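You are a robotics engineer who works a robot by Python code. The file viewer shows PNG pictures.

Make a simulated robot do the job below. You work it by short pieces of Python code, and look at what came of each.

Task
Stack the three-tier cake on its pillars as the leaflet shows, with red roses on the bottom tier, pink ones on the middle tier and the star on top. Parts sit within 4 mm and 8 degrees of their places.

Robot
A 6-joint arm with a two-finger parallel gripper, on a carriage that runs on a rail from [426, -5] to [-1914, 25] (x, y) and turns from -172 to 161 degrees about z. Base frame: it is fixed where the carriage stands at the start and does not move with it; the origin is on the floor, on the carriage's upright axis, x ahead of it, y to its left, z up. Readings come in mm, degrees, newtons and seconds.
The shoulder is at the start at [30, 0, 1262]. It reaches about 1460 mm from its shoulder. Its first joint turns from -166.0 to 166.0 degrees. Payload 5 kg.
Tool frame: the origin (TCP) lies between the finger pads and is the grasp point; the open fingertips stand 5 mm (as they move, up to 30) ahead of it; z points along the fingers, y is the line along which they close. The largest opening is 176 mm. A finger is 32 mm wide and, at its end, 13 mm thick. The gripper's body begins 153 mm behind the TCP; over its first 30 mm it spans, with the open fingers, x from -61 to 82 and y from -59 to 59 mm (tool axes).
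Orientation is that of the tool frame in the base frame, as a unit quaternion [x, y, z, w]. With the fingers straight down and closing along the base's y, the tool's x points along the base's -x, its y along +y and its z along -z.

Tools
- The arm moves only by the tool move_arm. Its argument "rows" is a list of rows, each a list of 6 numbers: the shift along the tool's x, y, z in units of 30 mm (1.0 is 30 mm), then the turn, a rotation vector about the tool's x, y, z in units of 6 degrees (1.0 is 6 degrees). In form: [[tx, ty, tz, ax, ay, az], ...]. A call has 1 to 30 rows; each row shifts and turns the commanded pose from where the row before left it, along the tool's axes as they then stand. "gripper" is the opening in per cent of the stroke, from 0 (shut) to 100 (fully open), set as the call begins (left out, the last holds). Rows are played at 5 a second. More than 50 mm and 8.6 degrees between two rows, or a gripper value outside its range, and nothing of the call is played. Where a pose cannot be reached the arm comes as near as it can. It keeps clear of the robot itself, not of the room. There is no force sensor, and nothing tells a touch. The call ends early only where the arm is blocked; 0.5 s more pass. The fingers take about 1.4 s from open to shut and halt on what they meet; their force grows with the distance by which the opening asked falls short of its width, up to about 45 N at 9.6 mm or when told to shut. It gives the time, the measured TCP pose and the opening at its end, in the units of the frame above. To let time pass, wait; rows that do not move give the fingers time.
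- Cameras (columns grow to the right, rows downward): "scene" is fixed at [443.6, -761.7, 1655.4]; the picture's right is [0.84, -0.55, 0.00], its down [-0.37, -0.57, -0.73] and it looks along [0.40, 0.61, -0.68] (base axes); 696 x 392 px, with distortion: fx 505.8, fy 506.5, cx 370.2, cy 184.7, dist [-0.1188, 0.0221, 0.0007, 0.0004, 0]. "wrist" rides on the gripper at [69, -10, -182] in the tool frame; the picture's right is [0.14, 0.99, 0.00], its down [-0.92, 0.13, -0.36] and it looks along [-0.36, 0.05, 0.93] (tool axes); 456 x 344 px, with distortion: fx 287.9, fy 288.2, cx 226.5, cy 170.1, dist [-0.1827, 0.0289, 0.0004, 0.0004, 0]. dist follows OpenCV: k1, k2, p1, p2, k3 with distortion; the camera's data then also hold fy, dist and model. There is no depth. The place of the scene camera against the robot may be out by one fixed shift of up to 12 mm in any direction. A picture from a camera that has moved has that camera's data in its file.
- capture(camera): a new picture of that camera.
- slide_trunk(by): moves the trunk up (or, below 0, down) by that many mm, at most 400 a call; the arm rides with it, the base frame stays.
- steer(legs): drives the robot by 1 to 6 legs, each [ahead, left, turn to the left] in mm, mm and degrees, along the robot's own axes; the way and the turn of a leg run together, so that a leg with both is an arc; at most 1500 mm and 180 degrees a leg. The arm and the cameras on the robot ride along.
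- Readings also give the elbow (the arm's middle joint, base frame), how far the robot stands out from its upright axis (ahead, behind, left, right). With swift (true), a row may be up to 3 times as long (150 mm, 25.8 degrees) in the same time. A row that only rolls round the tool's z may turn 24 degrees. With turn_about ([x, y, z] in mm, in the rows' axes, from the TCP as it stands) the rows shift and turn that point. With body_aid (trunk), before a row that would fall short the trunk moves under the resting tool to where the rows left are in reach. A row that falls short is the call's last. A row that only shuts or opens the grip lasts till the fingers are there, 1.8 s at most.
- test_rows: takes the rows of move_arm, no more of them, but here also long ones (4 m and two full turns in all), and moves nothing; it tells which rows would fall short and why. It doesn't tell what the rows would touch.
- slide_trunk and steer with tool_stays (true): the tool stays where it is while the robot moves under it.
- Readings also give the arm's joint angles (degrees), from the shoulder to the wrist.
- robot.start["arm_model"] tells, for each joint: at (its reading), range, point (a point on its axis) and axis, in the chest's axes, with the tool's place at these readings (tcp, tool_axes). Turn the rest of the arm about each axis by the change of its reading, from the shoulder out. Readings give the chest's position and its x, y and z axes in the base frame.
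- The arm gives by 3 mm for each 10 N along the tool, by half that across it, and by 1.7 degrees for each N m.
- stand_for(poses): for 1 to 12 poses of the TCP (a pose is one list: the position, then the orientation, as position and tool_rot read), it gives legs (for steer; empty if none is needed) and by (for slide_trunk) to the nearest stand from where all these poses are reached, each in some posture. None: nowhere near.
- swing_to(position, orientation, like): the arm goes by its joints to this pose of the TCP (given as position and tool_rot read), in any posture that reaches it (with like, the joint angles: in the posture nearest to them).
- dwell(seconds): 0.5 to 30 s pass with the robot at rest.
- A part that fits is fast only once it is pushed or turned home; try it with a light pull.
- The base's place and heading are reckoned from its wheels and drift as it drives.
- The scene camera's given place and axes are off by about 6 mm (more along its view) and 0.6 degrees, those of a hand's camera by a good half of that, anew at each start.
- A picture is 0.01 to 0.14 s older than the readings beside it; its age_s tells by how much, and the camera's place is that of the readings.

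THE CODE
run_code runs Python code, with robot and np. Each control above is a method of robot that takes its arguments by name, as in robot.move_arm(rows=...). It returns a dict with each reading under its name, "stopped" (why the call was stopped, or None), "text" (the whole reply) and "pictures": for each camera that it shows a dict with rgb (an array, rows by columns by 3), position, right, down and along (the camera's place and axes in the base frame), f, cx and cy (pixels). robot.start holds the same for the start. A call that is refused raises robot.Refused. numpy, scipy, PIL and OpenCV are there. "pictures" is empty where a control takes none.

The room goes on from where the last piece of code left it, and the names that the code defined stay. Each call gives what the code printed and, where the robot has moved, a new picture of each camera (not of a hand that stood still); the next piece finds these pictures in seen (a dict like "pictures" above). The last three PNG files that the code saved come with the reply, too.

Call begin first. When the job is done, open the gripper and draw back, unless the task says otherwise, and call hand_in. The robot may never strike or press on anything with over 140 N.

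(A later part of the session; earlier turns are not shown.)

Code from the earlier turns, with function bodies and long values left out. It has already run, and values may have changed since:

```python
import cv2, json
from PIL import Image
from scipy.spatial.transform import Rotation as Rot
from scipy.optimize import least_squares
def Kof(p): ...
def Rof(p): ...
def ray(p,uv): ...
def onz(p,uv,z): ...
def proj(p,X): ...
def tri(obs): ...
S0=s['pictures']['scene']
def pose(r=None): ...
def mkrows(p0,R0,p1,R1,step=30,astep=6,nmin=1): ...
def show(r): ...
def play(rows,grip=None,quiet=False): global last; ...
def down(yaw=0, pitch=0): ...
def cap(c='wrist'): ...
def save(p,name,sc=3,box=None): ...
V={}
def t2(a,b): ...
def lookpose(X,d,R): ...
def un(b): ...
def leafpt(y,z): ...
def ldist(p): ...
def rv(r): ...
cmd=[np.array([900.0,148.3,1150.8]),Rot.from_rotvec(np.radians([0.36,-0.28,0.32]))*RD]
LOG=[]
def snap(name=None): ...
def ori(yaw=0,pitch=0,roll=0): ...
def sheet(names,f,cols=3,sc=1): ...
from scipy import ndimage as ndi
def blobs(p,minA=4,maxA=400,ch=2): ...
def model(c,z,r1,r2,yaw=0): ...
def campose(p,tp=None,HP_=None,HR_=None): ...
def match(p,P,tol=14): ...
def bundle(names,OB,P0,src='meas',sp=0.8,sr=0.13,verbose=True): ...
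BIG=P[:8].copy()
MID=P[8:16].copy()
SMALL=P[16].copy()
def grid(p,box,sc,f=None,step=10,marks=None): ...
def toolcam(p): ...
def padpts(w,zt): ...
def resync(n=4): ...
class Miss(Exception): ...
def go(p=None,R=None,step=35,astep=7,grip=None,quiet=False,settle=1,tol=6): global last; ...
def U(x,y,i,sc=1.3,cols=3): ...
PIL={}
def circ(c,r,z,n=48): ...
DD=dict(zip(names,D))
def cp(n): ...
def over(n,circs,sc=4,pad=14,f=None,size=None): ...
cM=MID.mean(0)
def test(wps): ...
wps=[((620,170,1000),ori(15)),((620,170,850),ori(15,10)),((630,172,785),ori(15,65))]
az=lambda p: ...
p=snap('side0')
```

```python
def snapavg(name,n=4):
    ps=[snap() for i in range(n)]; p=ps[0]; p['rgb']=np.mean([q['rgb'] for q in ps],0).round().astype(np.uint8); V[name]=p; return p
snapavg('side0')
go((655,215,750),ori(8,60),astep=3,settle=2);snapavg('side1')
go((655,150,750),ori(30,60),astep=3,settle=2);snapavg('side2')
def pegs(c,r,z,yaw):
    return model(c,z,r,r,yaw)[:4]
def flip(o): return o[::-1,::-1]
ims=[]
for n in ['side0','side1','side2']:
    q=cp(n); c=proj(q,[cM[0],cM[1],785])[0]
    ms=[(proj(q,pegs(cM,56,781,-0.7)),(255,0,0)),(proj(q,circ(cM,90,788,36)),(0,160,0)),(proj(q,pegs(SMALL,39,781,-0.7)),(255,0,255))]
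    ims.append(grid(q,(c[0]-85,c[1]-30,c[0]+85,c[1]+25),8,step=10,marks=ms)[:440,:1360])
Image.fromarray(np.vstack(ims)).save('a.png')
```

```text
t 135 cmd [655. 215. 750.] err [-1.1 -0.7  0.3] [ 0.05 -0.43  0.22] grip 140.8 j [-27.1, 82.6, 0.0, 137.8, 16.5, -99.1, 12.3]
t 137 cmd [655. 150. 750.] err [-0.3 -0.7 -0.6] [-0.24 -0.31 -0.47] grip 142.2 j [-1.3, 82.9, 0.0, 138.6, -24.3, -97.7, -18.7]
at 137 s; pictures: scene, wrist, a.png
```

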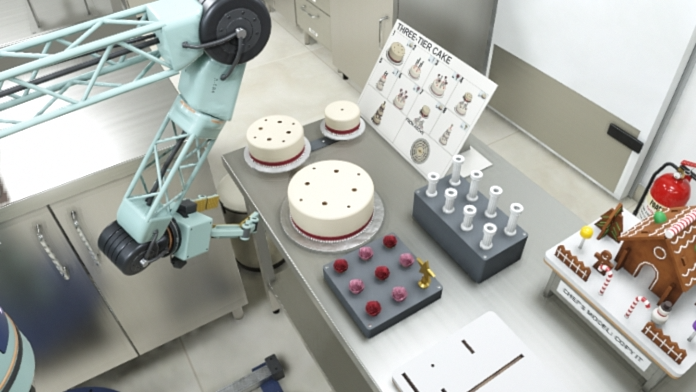

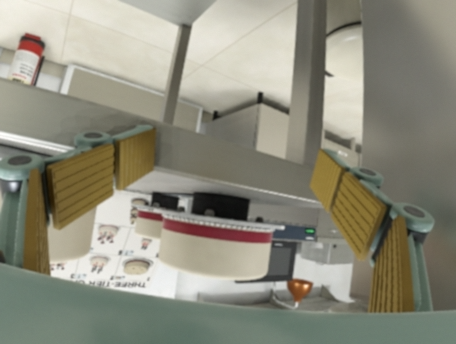

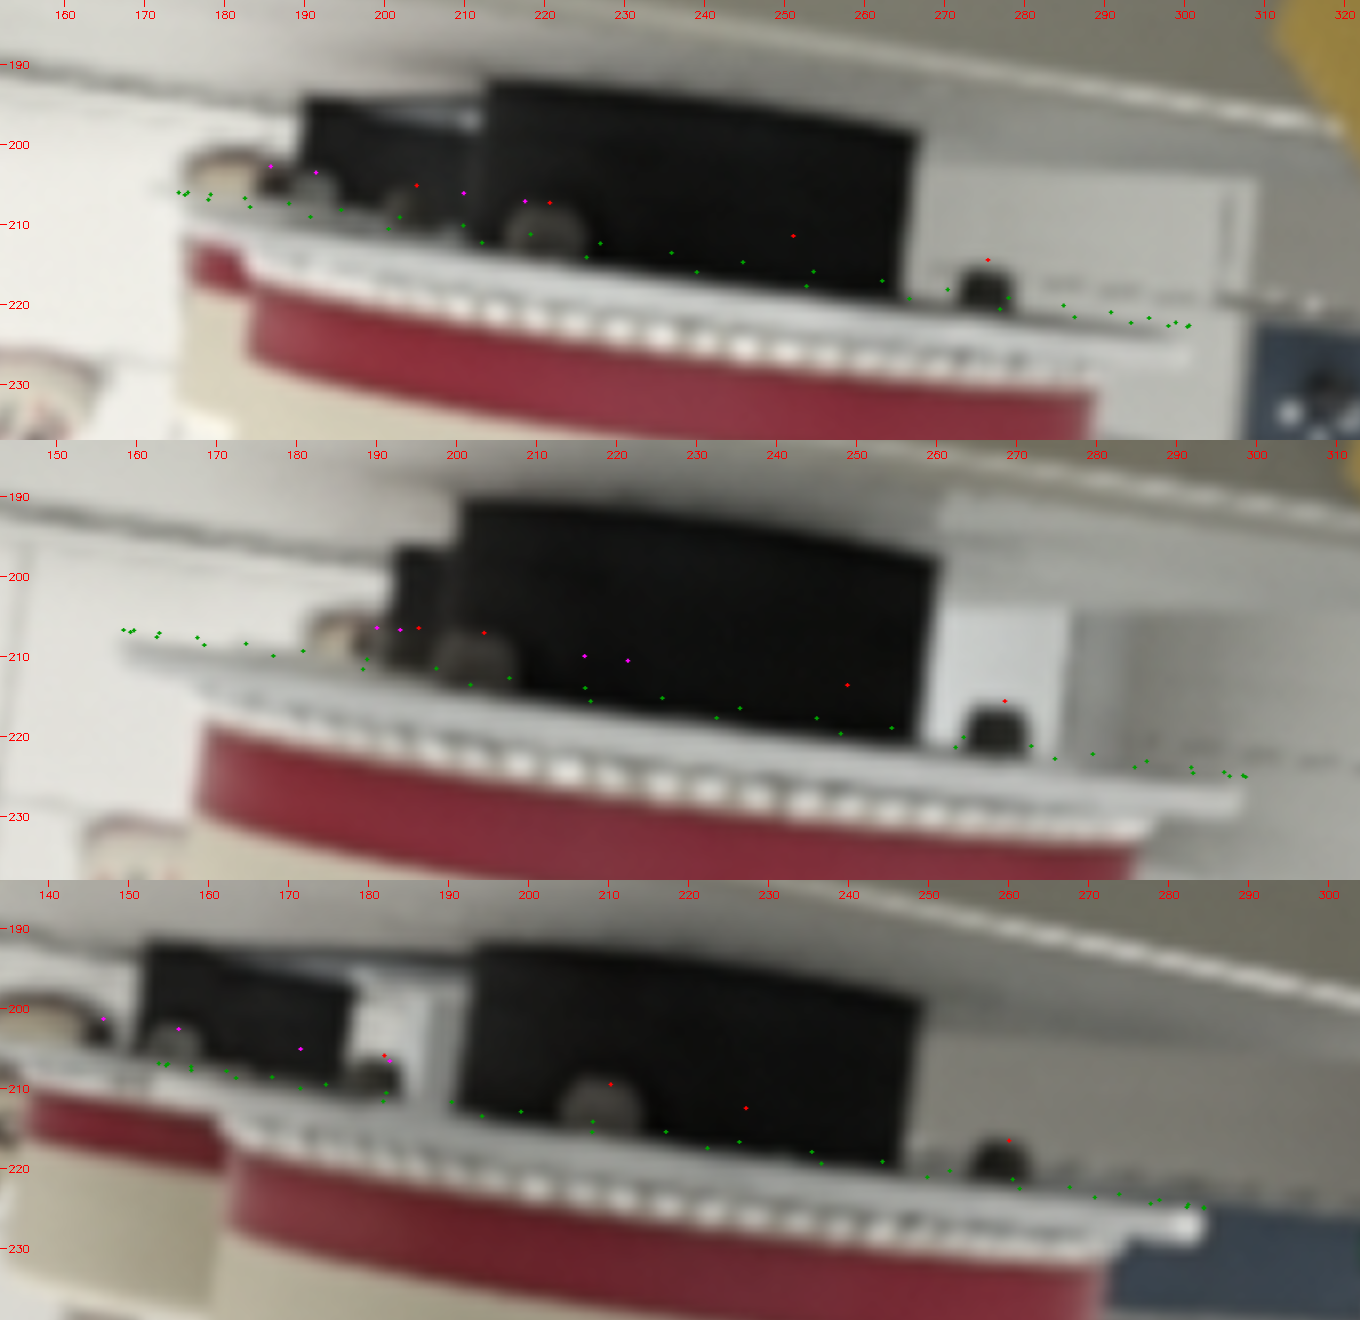

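```python
go((625,140,750),ori(30,60),astep=3)
go((625,167,750),ori(15,60),astep=3); snap('chk')
go((620,166,770),ori(15,40),astep=3)
go((620,166,830),ori(15,25),astep=3)
go((620,166,900),ori(15,5),astep=3)
go((640,166,1020),ori(15,0),astep=4)
go((835,0,1020),ori(),grip=100)
p=snap('h1');q=campose(p)
for k,u in match(q,np.vstack([BIG,MID]),8): print(k,u-proj(q,np.vstack([BIG,MID])[k])[0],end='; ')
S=cap('scene')
a=grid(S0,(200,80,560,350),2,step=0);b=grid(S,(200,80,560,350),2,step=0)
d=np.clip(np.abs(a.astype(float)-b*a.mean()/b.mean())*3,0,255).astype(np.uint8)
Image.fromarray(np.hstack([b,d])).save('a.png')
```

```text
t 138 cmd [625. 140. 750.] err [0.7 0.  0.5] [-0.13 -0.17 -0.25] grip 140.9 j [0.4, 84.8, 0.0, 141.0, -26.2, -101.0, -21.7]
t 140 cmd [625. 167. 750.] err [-0.2 -0.9  0.4] [ 0.12 -0.31  0.04] grip 140.9 j [-16.1, 86.2, 0.0, 142.3, 1.0, -108.8, 0.8]
t 142 cmd [620. 166. 770.] err [-0.1  0.   0.5] [ 0.1  -0.58  0.05] grip 140.9 j [-16.1, 70.6, 0.0, 144.1, 0.7, -75.3, 0.7]
t 143 cmd [620. 166. 830.] err [-0.2  0.1  1. ] [ 0.02 -0.29 -0.05] grip 140.9 j [-15.9, 55.2, 0.0, 141.2, 0.6, -41.7, 0.3]
t 145 cmd [620. 166. 900.] err [-1.4 -0.7  0.8] [ 0.19 -0.3   0.08] grip 140.9 j [-15.7, 44.4, 0.0, 129.5, 1.8, 0.7, -1.1]
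t 147 cmd [ 640.  166. 1020.] err [-0.7  0.5  0.6] [ 0.03 -0.23  0.06] grip 140.9 j [-15.3, 34.8, 0.0, 122.6, -0.3, 22.3, 0.6]
t 149 cmd [ 835.    0. 1020.] err [-1.2 -0.7  0.6] [ 0.11 -0.23 -0.11] grip 175.9 j [0.1, 43.7, 0.0, 98.9, 0.1, 37.1, -0.2]
0 [ 0.12 -0.66]; 1 [ 0.22 -0.61]; 2 [ 0.22 -0.74]; 3 [ 0.16 -0.74]; 4 [ 0.05 -0.7 ]; 5 [ 0.09 -0.56]; 6 [ 0.25 -0.6 ]; 7 [ 0.25 -0.8 ]; 8 [ 0.1  -0.46]; 9 [ 0.11 -0.4 ]; 10 [ 0.13 -0.46]; 11 [ 0.13 -0.43]; 13 [ 0.06 -0.34]; 14 [ 0.1  -0.32]; 15 [ 0.1  -0.48];
at 149 s; pictures: scene, wrist, a.png
```

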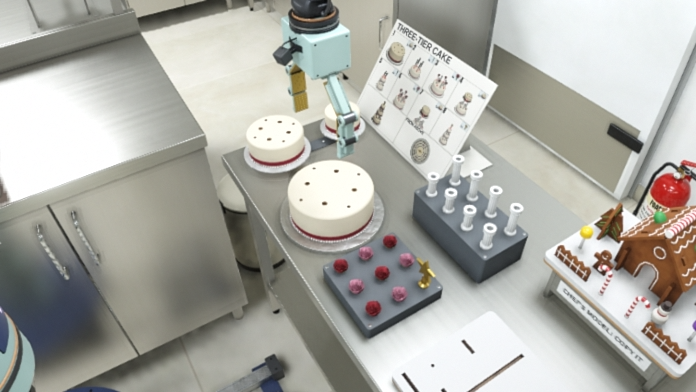

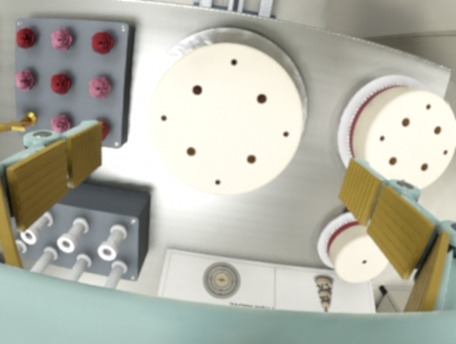

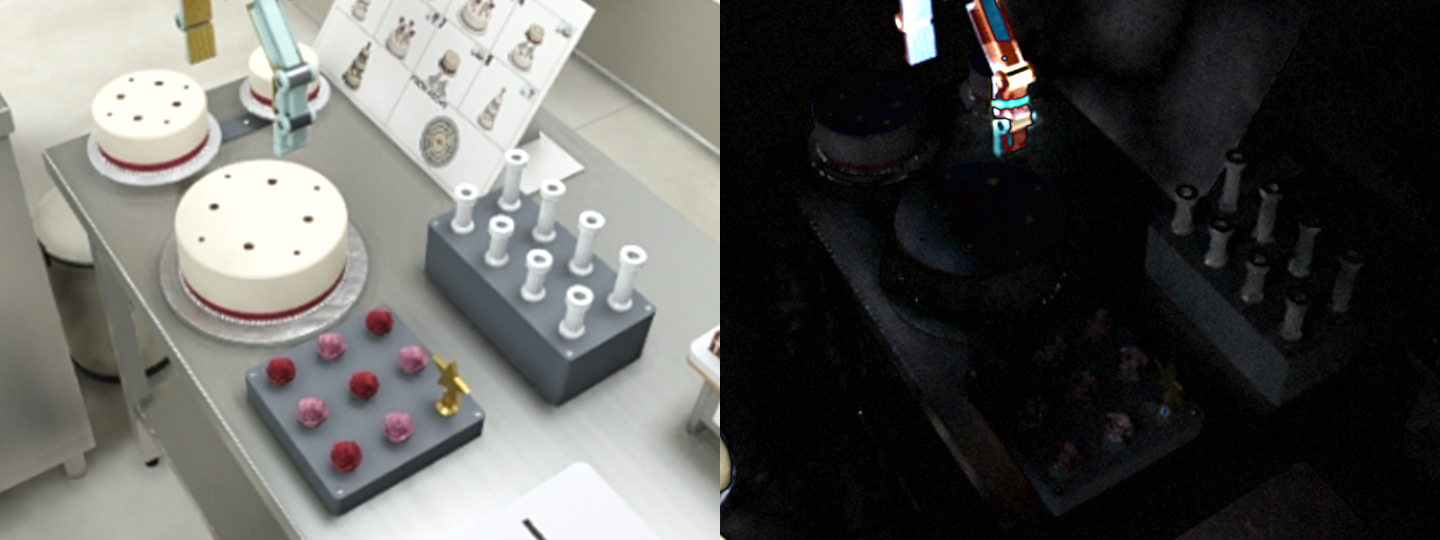

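```python
go((835,0,1250),ori(),quiet=True)
last=robot.slide_trunk(by=-200);print(last['text'])
cmd[0],cmd[1]=pose();LOG.clear()
go((835,0,1020),ori()); 
def rect(n,y0,y1,z0,z1,sc=7):
    q=cp(n); s_=np.arange(0,(z1-z0)/0.883,1/sc); ys=np.arange(y1,y0,-1/sc)
    Z=z1-s_*0.883; Y,ZZ=np.meshgrid(ys,Z); X=np.stack([1108+(ZZ-762)*0.53+12,Y,ZZ],-1)
    uv=proj(q,X.reshape(-1,3)).reshape(*Y.shape,2).astype(np.float32)
    return cv2.remap(q['rgb'],uv[...,0],uv[...,1],cv2.INTER_CUBIC)
Image.fromarray(rect('l1',20,340,840,1000,5)).save('a.png')
Image.fromarray(rect('l2',130,340,755,920,6)).save('b.png')
```

```text
t: 153.8
position: [832.0, -2.5, 1051.6]
tool_rot: [-0.001, 1.0, -0.001, 0.004]
grip_width: 175.9
joint angles: [0.1, 31.4, 0.0, 90.6, -0.1, 57.6, 0.0]
elbow: [409.8, -2.0, 1598.6]
trunk travel left (down, up): [-29.0, 321.0]
robot x, y, heading: [0.4, 0.5, -0.1]
stands out: [892.0, 2145.0, 351.0, 247.0]
chest position: [0.2, 0.3, 1063.9]
chest axes: [[1.0, 0.0, -0.0001], [0.0, 1.0, 0.0], [0.0001, 0.0, 1.0]]
t 155 cmd [ 835.    0. 1020.] err [0.1 1.3 0.7] [0.34 0.23 0.11] grip 175.9 j [-0.1, 33.2, 0.0, 91.4, 0.2, 55.6, 0.0]
Traceback (most recent call last):
  File "code27", line 11, in <module>
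    Image.fromarray(rect('l1',20,340,840,1000,5)).save('a.png')
                    ~~~~^^^^^^^^^^^^^^^^^^^^^^^^
  File "code27", line 7, in rect
    q=cp(n); s_=np.arange(0,(z1-z0)/0.883,1/sc); ys=np.arange(y1,y0,-1/sc)
  File "code20", line 9, in cp
    return campose(p)
  File "code12", line 4, in campose
    pm,Rm=tp if tp is not None else p['meas']
                                    ~^^^^^^^^
KeyError: 'meas'
at 155 s; pictures: scene, wrist
```

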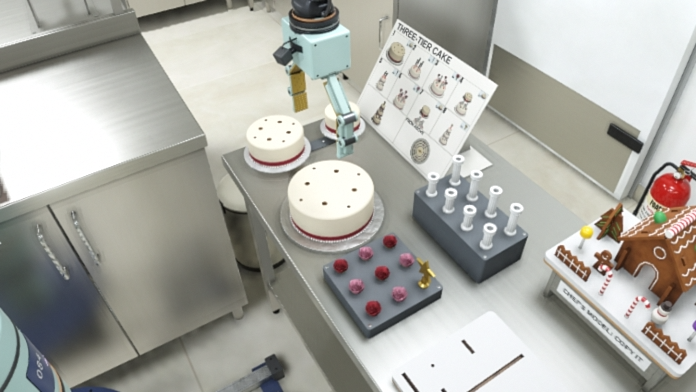

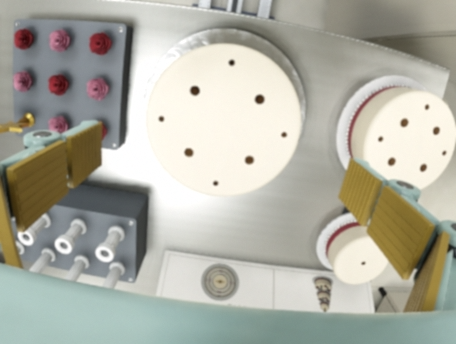

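```python
def cp(n):
    p=V[n]
    if 'meas' not in p: return p
    if n in DD:
        d=DD[n];pm,Rm=p['meas'];return campose(p,(pm+d[:3],Rot.from_rotvec(np.radians(d[3:]))*Rm))
    return campose(p)
Image.fromarray(rect('l1',20,340,840,1000,5)).save('a.png')
Image.fromarray(rect('l2',130,340,755,920,6)).save('b.png')
Image.fromarray(rect('l3',-70,130,755,920,6)).save('c.png')
```

```text
at 155 s; pictures: a.png, b.png, c.png
```

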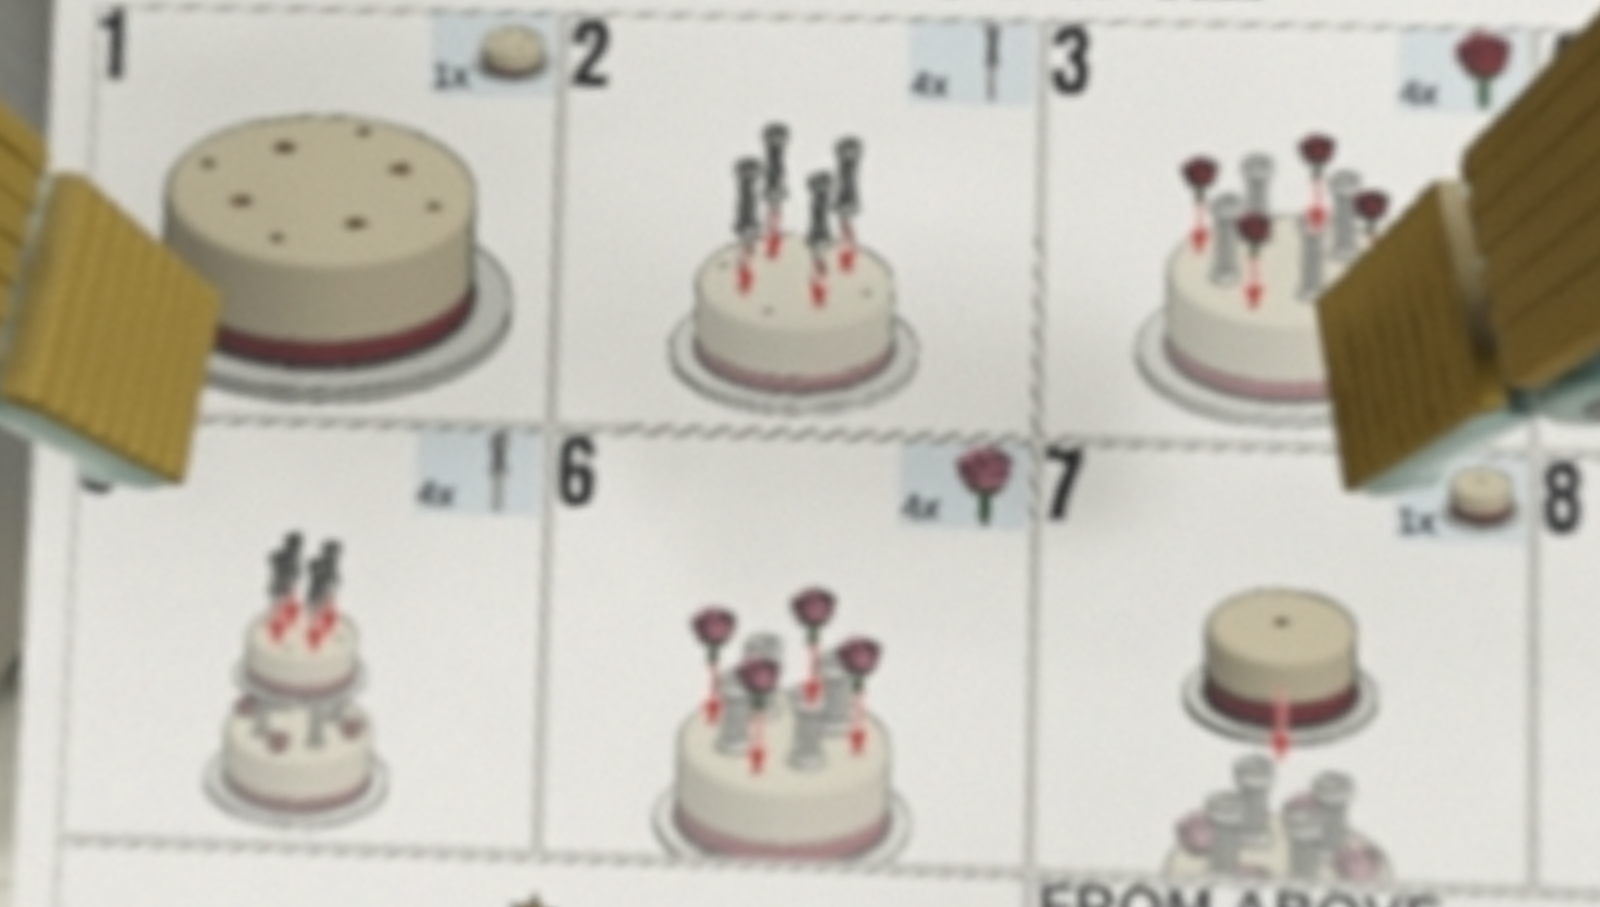

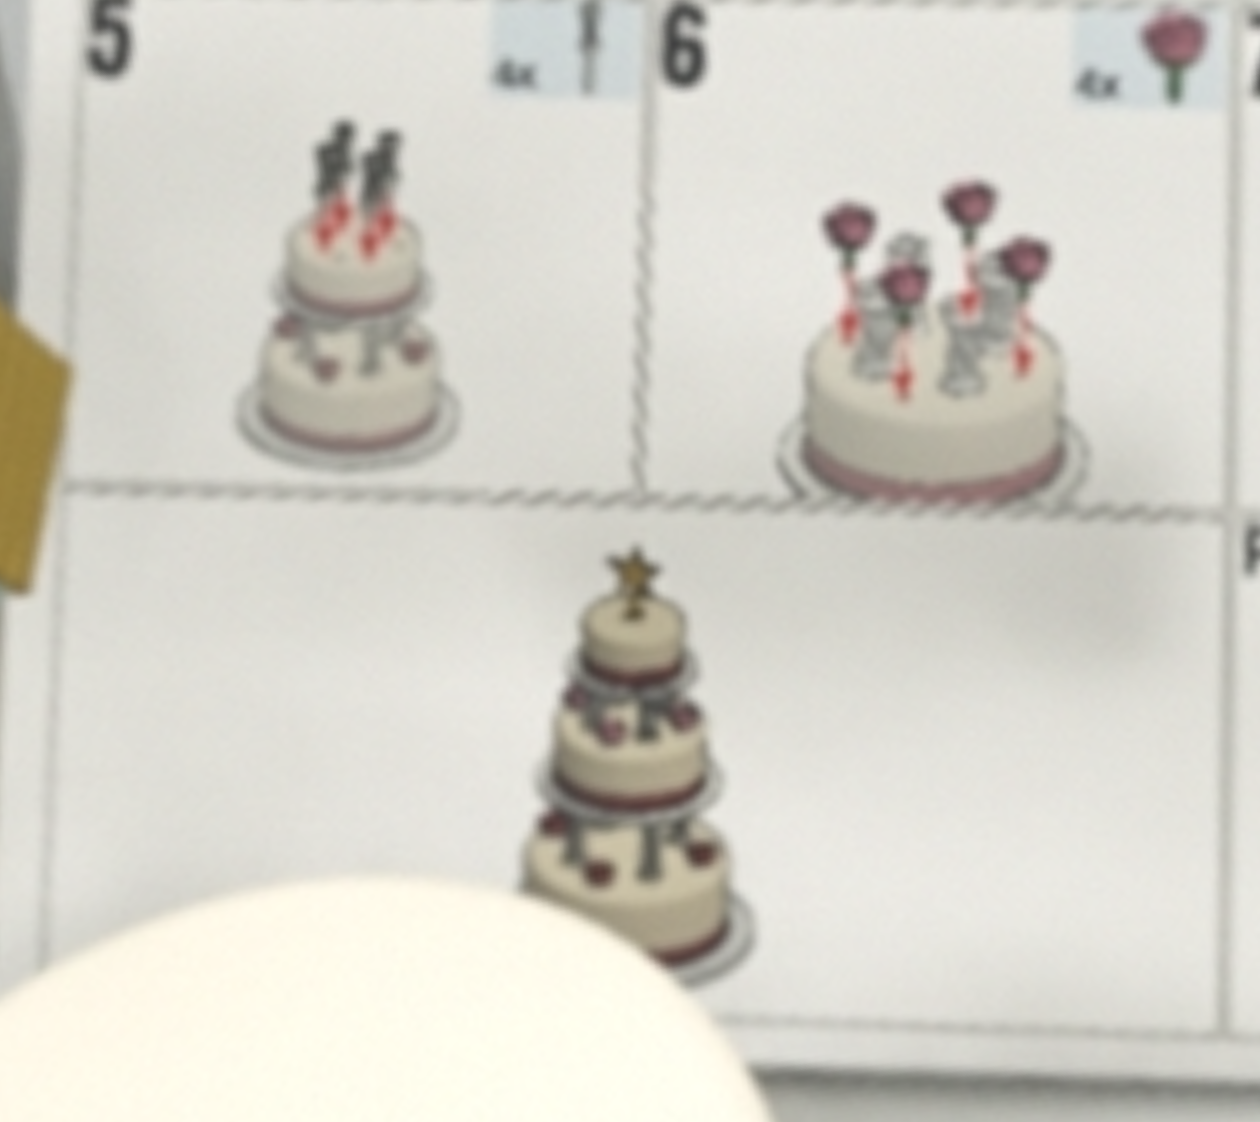

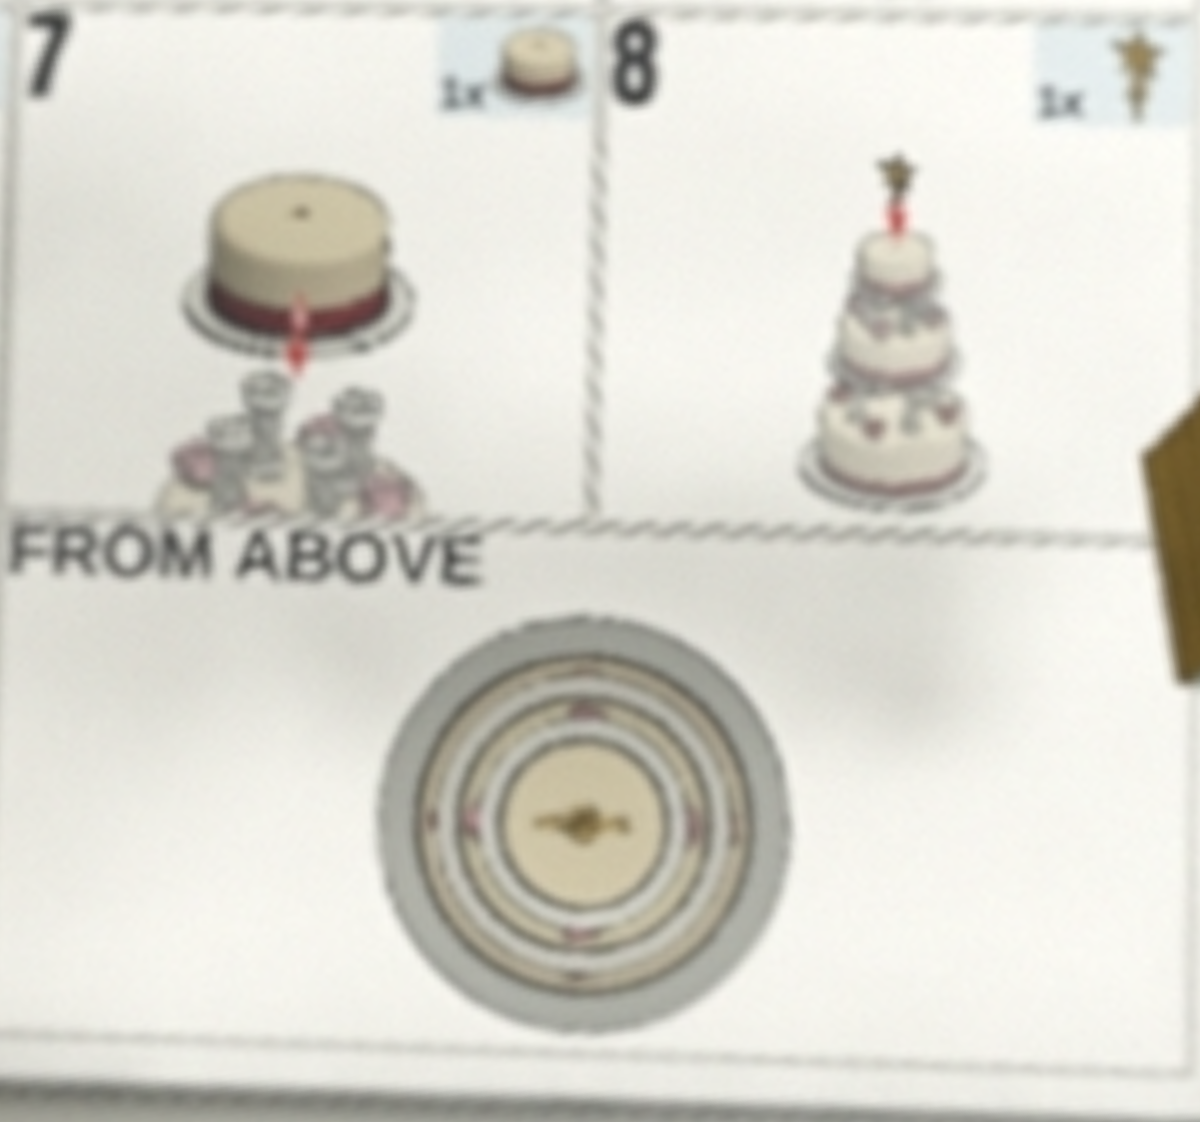

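```python
from scipy.ndimage import map_coordinates as mapc
def edges(q,P3,c3,pol,search=3.0,ch=None,thr=4):
    # P3: points of a circle, c3 its centre; look along the outward picture normal; pol=+1: brighter outside, 0: any
    g=q['rgb'].astype(float); g=g.mean(2) if ch is None else g@np.array(ch,float)
    uv=proj(q,P3); t=np.roll(uv,-1,0)-np.roll(uv,1,0); n=np.c_[t[:,1],-t[:,0]]; n/=np.linalg.norm(n,axis=1)[:,None]
    c=proj(q,c3)[0]; n*=np.sign(((uv-c)*n).sum(1))[:,None]
    s_=np.arange(-search,search+.01,0.1); out=[]
    for i in range(len(uv)):
        pts=uv[i]+s_[:,None]*n[i]; v=mapc(g,[pts[:,1],pts[:,0]],order=1)
        d=ndi.gaussian_filter1d(v,6,order=1,mode='nearest')*10; d=np.abs(d) if pol==0 else d*pol
        j=d.argmax()
        if 3<j<len(s_)-4 and d[j]>thr: out.append((i,*pts[j],d[j]))
    return np.array(out).reshape(-1,4)
def fitring(q,c,r,pol,search=3,it=2,n=48,sel=None,free_r=True,thr=4,ch=None):
    c=np.array(c,float)
    for k in range(it):
        E=edges(q,circ(c,r,c[2],n),c,pol,search if k==0 else 2,thr=thr,ch=ch)
        if sel is not None: E=E[sel(E[:,0]*360/n)]
        X=np.array([onz(q,e[1:3],c[2]) for e in E])
        f=lambda x: np.hypot(X[:,0]-x[0],X[:,1]-x[1])-(x[2] if free_r else r)
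        so=least_squares(f,[c[0],c[1],r],loss='cauchy',f_scale=0.25); c[:2]=so.x[:2]
        if free_r: r=so.x[2]
    return c,r,len(E),np.median(np.abs(so.fun))
RP=ori(0,15)
def tcpfor(X,R,tp): return np.array(X,float)-R.apply(tp)
go((1000,-140,1030),RP,grip=30)
X=PIL['L3']
pg=tcpfor(X-[0,0,5],RP,[0,0,12])
go(pg+[0,0,45],RP,settle=2)
q=campose(snapavg('p0',2))
print(X,fitring(q,X,6,1),fitring(q,X,13,-1))
over(q,[circ(X,13,X[2],16),circ(X,13,839,16)],8,size=(120,120),f='a.png');
```

```text
t 157 cmd [1000. -140. 1030.] err [-1.   1.3 -1. ] [0.33 0.18 0.16] grip 52.8 j [9.0, 40.6, 0.0, 76.8, 3.4, 48.0, -11.0]
t 158 cmd [1100.97 -139.91  967.01] err [-2.07  1.61 -1.91] [0.21 0.18 0.14] grip 52.8 j [8.1, 52.4, 0.0, 60.0, 2.8, 53.0, -9.5]
[1104.07 -139.91  915.41] (array([1103.72, -139.21,  915.41]), np.float64(6.239220778143637), 48, np.float64(0.07709199614855233)) (array([1105.11, -139.02,  915.41]), np.float64(13.020743754658115), 48, np.float64(0.09798441628325794))
at 158 s; pictures: scene, wrist, a.png
```

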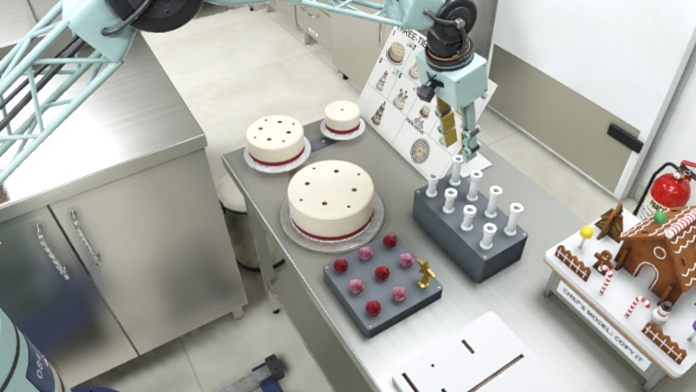

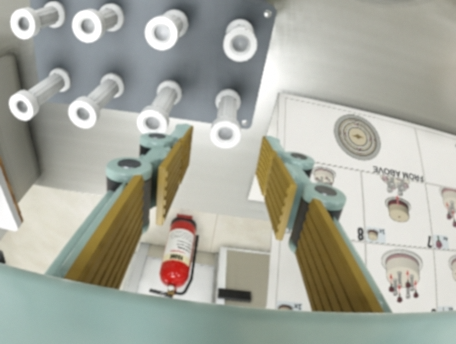

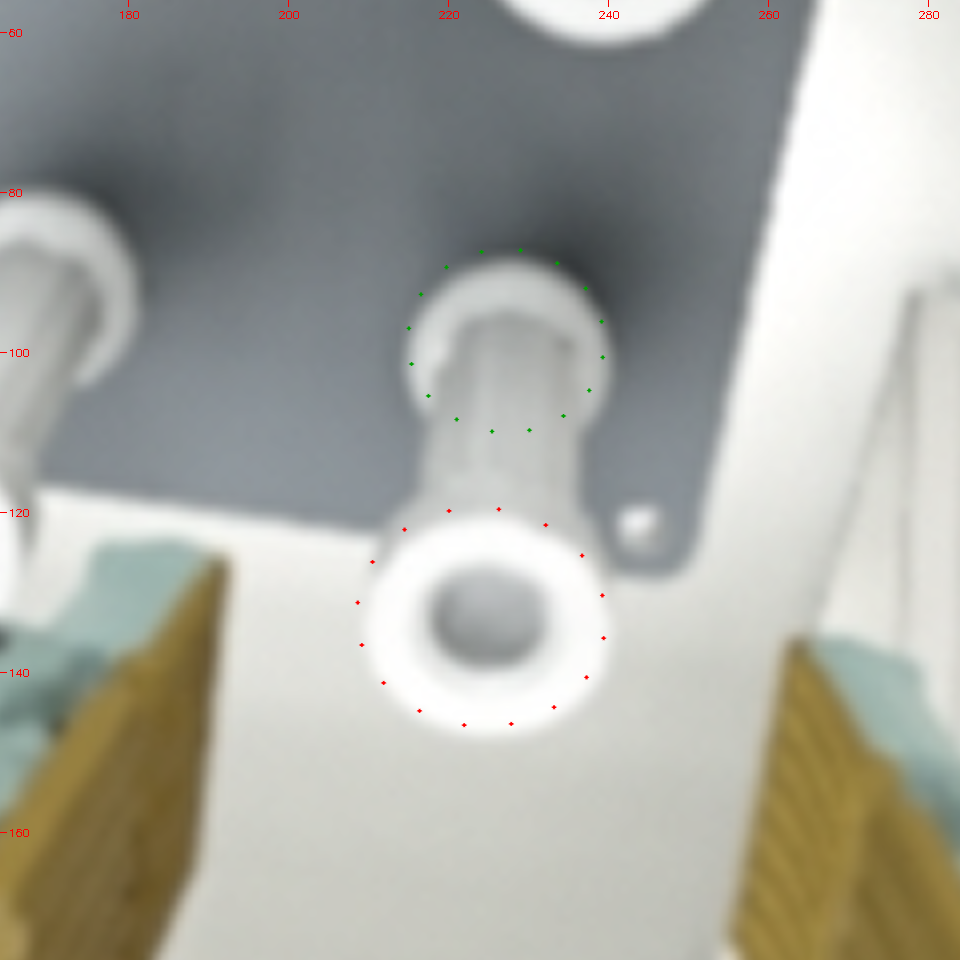

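```python
def multiring(ns,c,r,pol,search=2.5,n=48,sel=None,it=3,thr=4,ch=None):
    x=np.r_[c,r]; qs=[cp(k) if isinstance(k,str) else k for k in ns]
    for k in range(it):
        Es=[edges(q,circ(x,x[3],x[2],n),x[:3],pol,search if k==0 else 1.8,thr=thr,ch=ch) for q in qs]
        if sel is not None: Es=[E[sel(E[:,0]*360/n)] for E in Es]
        rays=[ray(q,e[1:3]) for q,E in zip(qs,Es) for e in E]; O=np.array([a for a,b in rays]);Dv=np.array([b for a,b in rays])
        def f(x):
            X=O+Dv*((x[2]-O[:,2])/Dv[:,2])[:,None]; return np.hypot(X[:,0]-x[0],X[:,1]-x[1])-x[3]
        so=least_squares(f,x,loss='cauchy',f_scale=0.6);x=so.x
    return x,np.median(np.abs(so.fun))
PT={}
for k,X in PIL.items():
    a=multiring(['e0','e1','e2','e3','e4','d15'],X,6.2,1); b=multiring(['e0','e1','e2','e3','e4','d15'],X+[0,0,2.5],13,-1); print(k,a,b); PT[k]=b[0][:3]
```

```text
S0 (array([1032.19, -324.05,  894.44,    5.96]), np.float64(0.27695482882953515)) (array([1032.45, -324.18,  895.88,   13.24]), np.float64(0.26283386663571484))
S1 (array([1032.77, -262.24,  894.38,    6.24]), np.float64(0.4224242181947151)) (array([1033.26, -262.28,  895.82,   13.22]), np.float64(0.30193939340732534))
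S2 (array([1033.51, -200.48,  894.36,    6.2 ]), np.float64(0.44485124402329257)) (array([1033.85, -200.33,  896.05,   13.24]), np.float64(0.31621600462685784))
S3 (array([1034.47, -138.48,  894.28,    6.07]), np.float64(0.4144687375260032)) (array([1034.63, -138.49,  896.05,   13.19]), np.float64(0.3798083842998512))
L0 (array([1102.32, -325.06,  914.18,    5.73]), np.float64(0.25069878373860766)) (array([1102.42, -325.33,  915.64,   13.2 ]), np.float64(0.3761833932159462))
L1 (array([1102.85, -262.99,  914.46,    6.03]), np.float64(0.43476932780255284)) (array([1103.15, -263.26,  915.89,   13.12]), np.float64(0.34429767700734804))
L2 (array([1103.71, -201.19,  914.21,    5.9 ]), np.float64(0.37111609727567085)) (array([1104.04, -201.12,  915.85,   13.1 ]), np.float64(0.4331116175050447))
L3 (array([1104.64, -139.1 ,  914.07,    5.78]), np.float64(0.4196243389847445)) (array([1104.68, -139.18,  915.99,   13.07]), np.float64(0.4275499928536117))
at 158 s; pictures: none, as the robot has not moved
```

```python
resync(3)
X=PT['L3'];pg=tcpfor(X-[0,0,5],RP,[0,0,12])
go(pg+[0,0,25],RP,grip=24)
go(pg,RP,step=12,settle=2)
q=campose(snapavg('p1',2)); print(X,fitring(q,X,13,-1))
play([[0]*6],0);play([[0]*6]*2)
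q2=campose(snapavg('p2',2)); print(X,fitring(q2,X,13,-1))
Image.fromarray(np.hstack([over(k,[circ(X,13,X[2],16),circ(X,13,841,16)],6,size=(120,140)) for k in(q,q2)])).save('a.png')
```

```text
resync [-0.99  1.4  -0.74] [0.29 0.2  0.14]
t 159 cmd [1101.58 -139.18  947.59] err [0.52 0.48 0.01] [-0.2  -0.06 -0.26] grip 42.0 j [7.9, 53.1, 0.0, 60.9, 2.3, 51.0, -9.0]
t 160 cmd [1101.58 -139.18  922.59] err [ 1.22 -1.42 -0.49] [-0.2  -0.06 -0.26] grip 42.0 j [8.0, 54.0, 0.0, 62.0, 2.4, 49.0, -9.2]
[1104.68 -139.18  915.99] (array([1106.03, -139.95,  915.99]), np.float64(12.884682066865945), 48, np.float64(0.14782058666935605))
t 161.4 pos [1102.8, -140.7, 922.0] q [0.002, 0.991, -0.002, 0.131] grip 25.5 j [8.0, 54.0, 0.0, 62.0, 2.4, 49.0, -9.2] stopped None
t 161.9 pos [1102.8, -140.7, 922.0] q [0.002, 0.991, -0.002, 0.131] grip 25.5 j [8.0, 54.0, 0.0, 62.0, 2.4, 49.0, -9.2] stopped None
[1104.68 -139.18  915.99] (array([1106.13, -140.51,  915.99]), np.float64(12.893320962528085), 47, np.float64(0.1398417762354196))
at 162 s; pictures: scene, wrist, a.png
```

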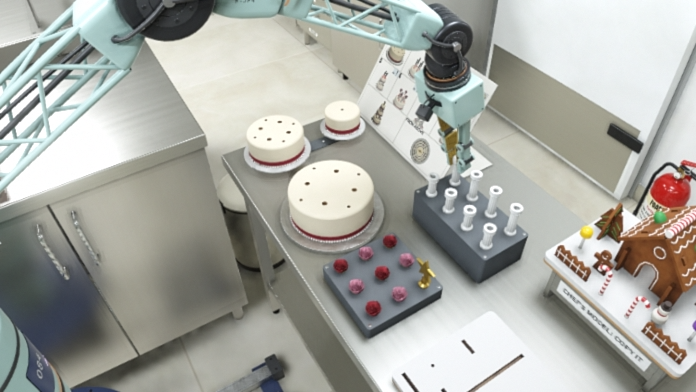

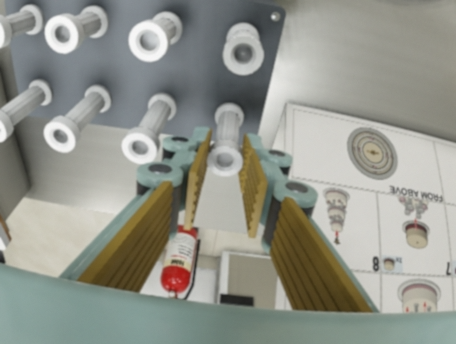

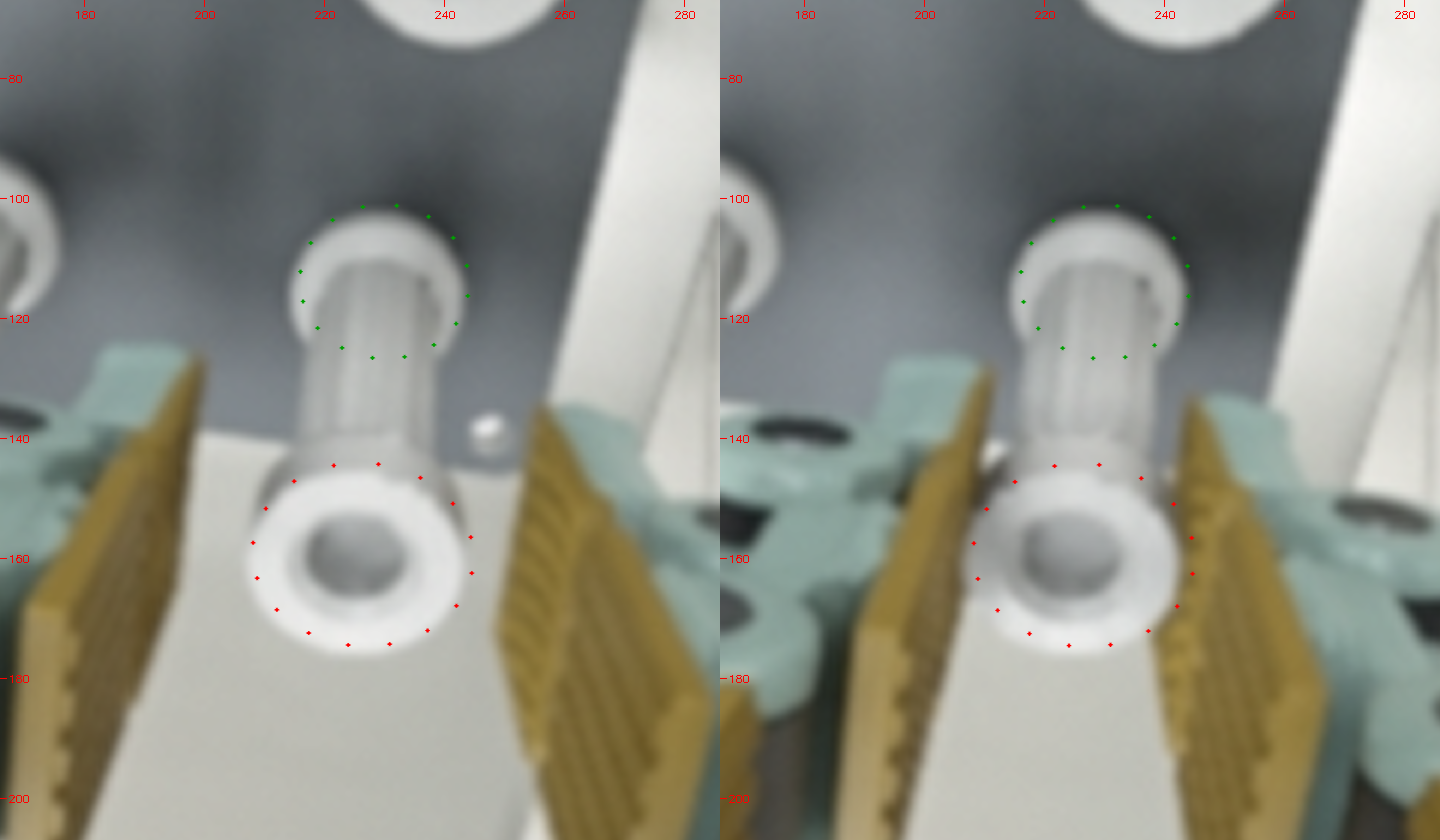

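```python
go(pg+[0,0,30],RP,step=10)
go(pg+[0,0,115],RP,step=20,settle=2)
p=snapavg('p3',3);q=campose(p)
Xh=X+[0,0,115]
print(Xh,fitring(q,Xh,13,-1))
o=over(q,[circ(Xh,13,Xh[2],16),circ(Xh,13,Xh[2]-75,16),circ(Xh,5,Xh[2]-150,8)],8,size=(120,140),f='a.png')
S=cap('scene');grid(S,(420,70,500,200),8,'b.png',marks=[(proj(S,[Xh-[0,0,d] for d in(0,75,150)]),(255,0,0))]);
```

```text
t 163 cmd [1101.58 -139.18  952.59] err [-0.08 -0.32  0.31] [-0.2  -0.06 -0.26] grip 25.5 j [8.0, 52.9, 0.0, 60.6, 2.3, 51.6, -9.0]
t 165 cmd [1101.58 -139.18 1037.59] err [ 0.42  0.18 -0.59] [-0.2  -0.06 -0.26] grip 25.5 j [8.0, 50.5, 0.0, 55.2, 2.1, 59.3, -8.7]
[1104.68 -139.18 1030.99] (array([1105.44, -138.81, 1030.99]), np.float64(12.870335963219045), 48, np.float64(0.09703143644611156))
at 165 s; pictures: scene, wrist, a.png, b.png
```

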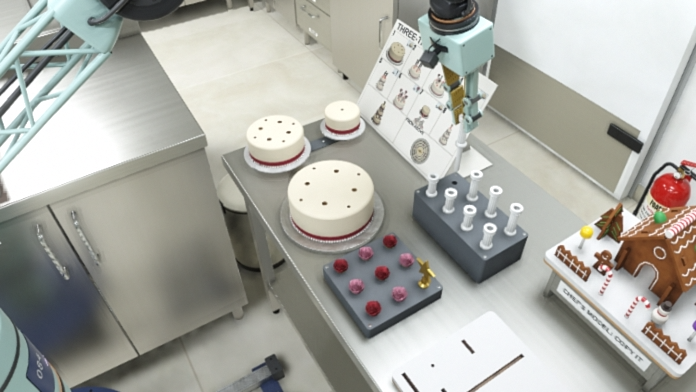

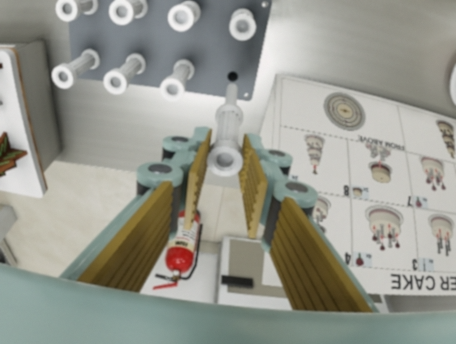

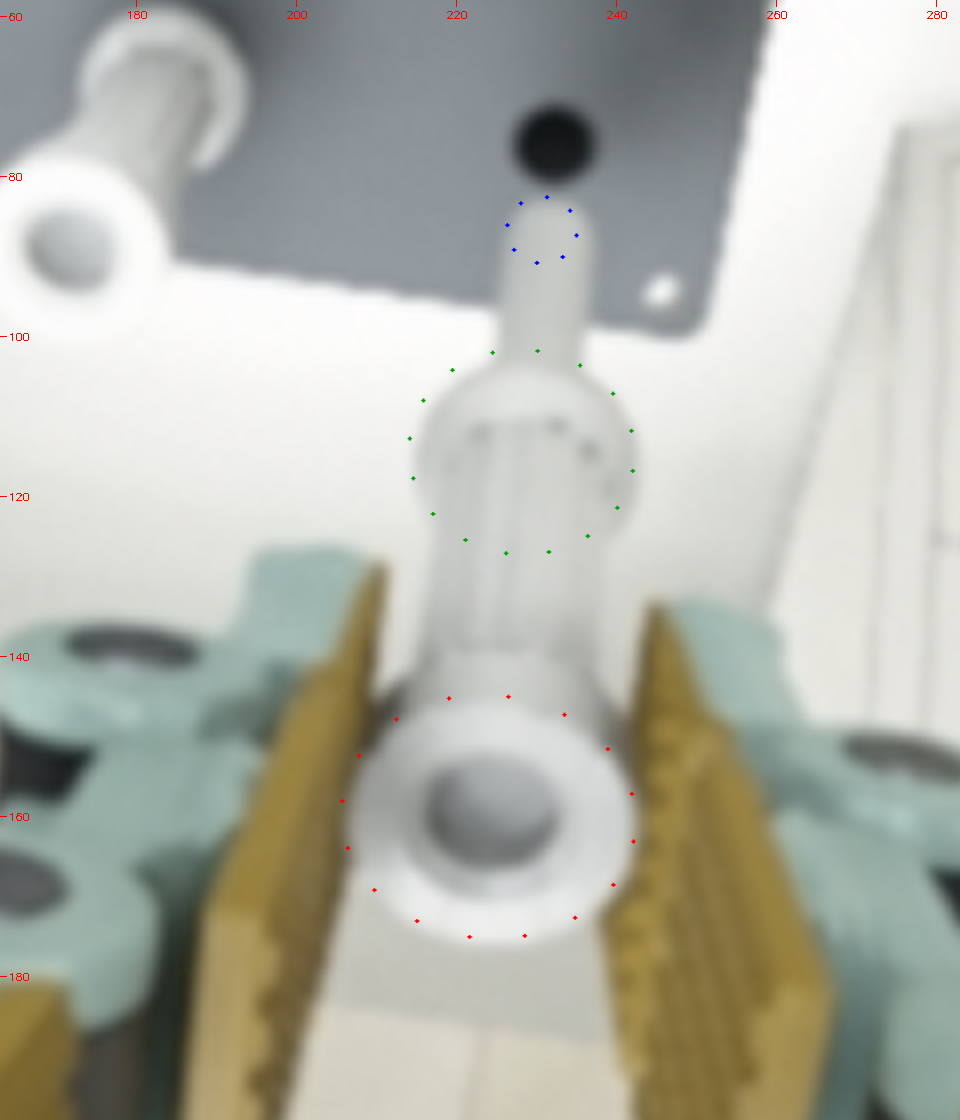

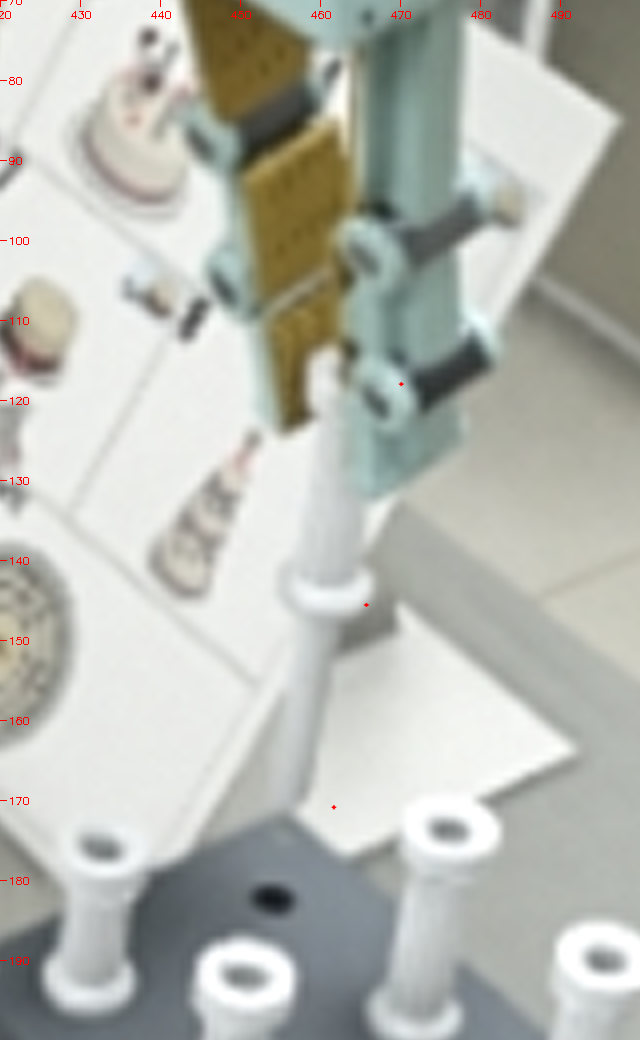

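```python
def locate(p,P,tol=5,sp=1.0,sr=0.12,skip=(),verbose=True):
    ms=[(k,u) for k,u in match(campose(p),P,tol) if k not in skip]; pm,Rm=p['meas']
    ks=[k for k,_ in ms];uv=np.array([u for _,u in ms])
    T=lambda d:(pm+d[:3],Rot.from_rotvec(np.radians(d[3:]))*Rm)
    f=lambda d: np.r_[((proj(campose(p,T(d)),P[ks])-uv)/0.12).ravel(),d[:3]/sp,d[3:]/sr]
    so=least_squares(f,np.zeros(6),loss='soft_l1',f_scale=2)
    if verbose: print('  loc',ks,'d',so.x,'rms px %.2f'%(np.sqrt(np.mean(so.fun[:-6]**2))*.12))
    return T(so.x)
# scene camera refit on known points
Sg=dict(S0)
ms=match(dict(S0,cx=S0['cx']-5,cy=S0['cy']-1),np.vstack([BIG,MID]),7)
Bs=blobs(S0,minA=1);print(proj(S0,BIG),len(Bs))
hole,rr,_,_=fitring(q,[X[0],X[1],841],6.5,1);print('rack hole',hole,rr)
top=fitring(q,Xh,13,-1)[0]
pm,Rm=p['meas']
TOP=Rm.inv().apply(top-pm); TIP=Rm.inv().apply(np.r_[hole[:2],top[2]-153]-pm); print(TOP,TIP)
go((1000,-60,1050),RP,quiet=True)
H=BIG[0]
go(tcpfor(H+[0,0,22],RP,TIP),RP,settle=2)
p=snapavg('p4',2);T=locate(p,np.vstack([BIG,MID]),skip=(0,));q=campose(p,T)
tip=T[0]+T[1].apply(TIP);print('tip-hole',tip-H, 'cmd vs loc',T[0]-cmd[0])
over(q,[circ(H,6.3,H[2],12),circ(tip,5.5,tip[2],12)],10,size=(100,100),f='a.png');
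```

```text
[[341.97 171.72]
 [313.2  184.21]
 [330.41 204.09]
 [359.93 190.53]
 [364.34 174.81]
 [319.75 169.05]
 [306.94 200.46]
 [354.45 207.14]] 51
rack hole [1104.94 -138.4   841.  ] 6.191039272227296
[-1.76  0.23  6.69] [ 38.48   1.16 154.31]
t 168 cmd [ 883.59   39.4  1031.76] err [ 1.81 -0.6  -0.96] [-0.33  0.07 -0.16] grip 25.5 j [-3.0, 30.6, 0.0, 96.6, -1.7, 37.9, 4.4]
  loc [1, 2, 3, 4, 5, 7, 8, 9, 10, 11, 12, 13, 14, 15] d [ 0.1   0.89 -0.48  0.05 -0.04 -0.07] rms px 0.11
tip-hole [ 1.83 -0.5  20.56] cmd vs loc [ 1.91  0.29 -1.43]
at 168 s; pictures: scene, wrist, a.png
```

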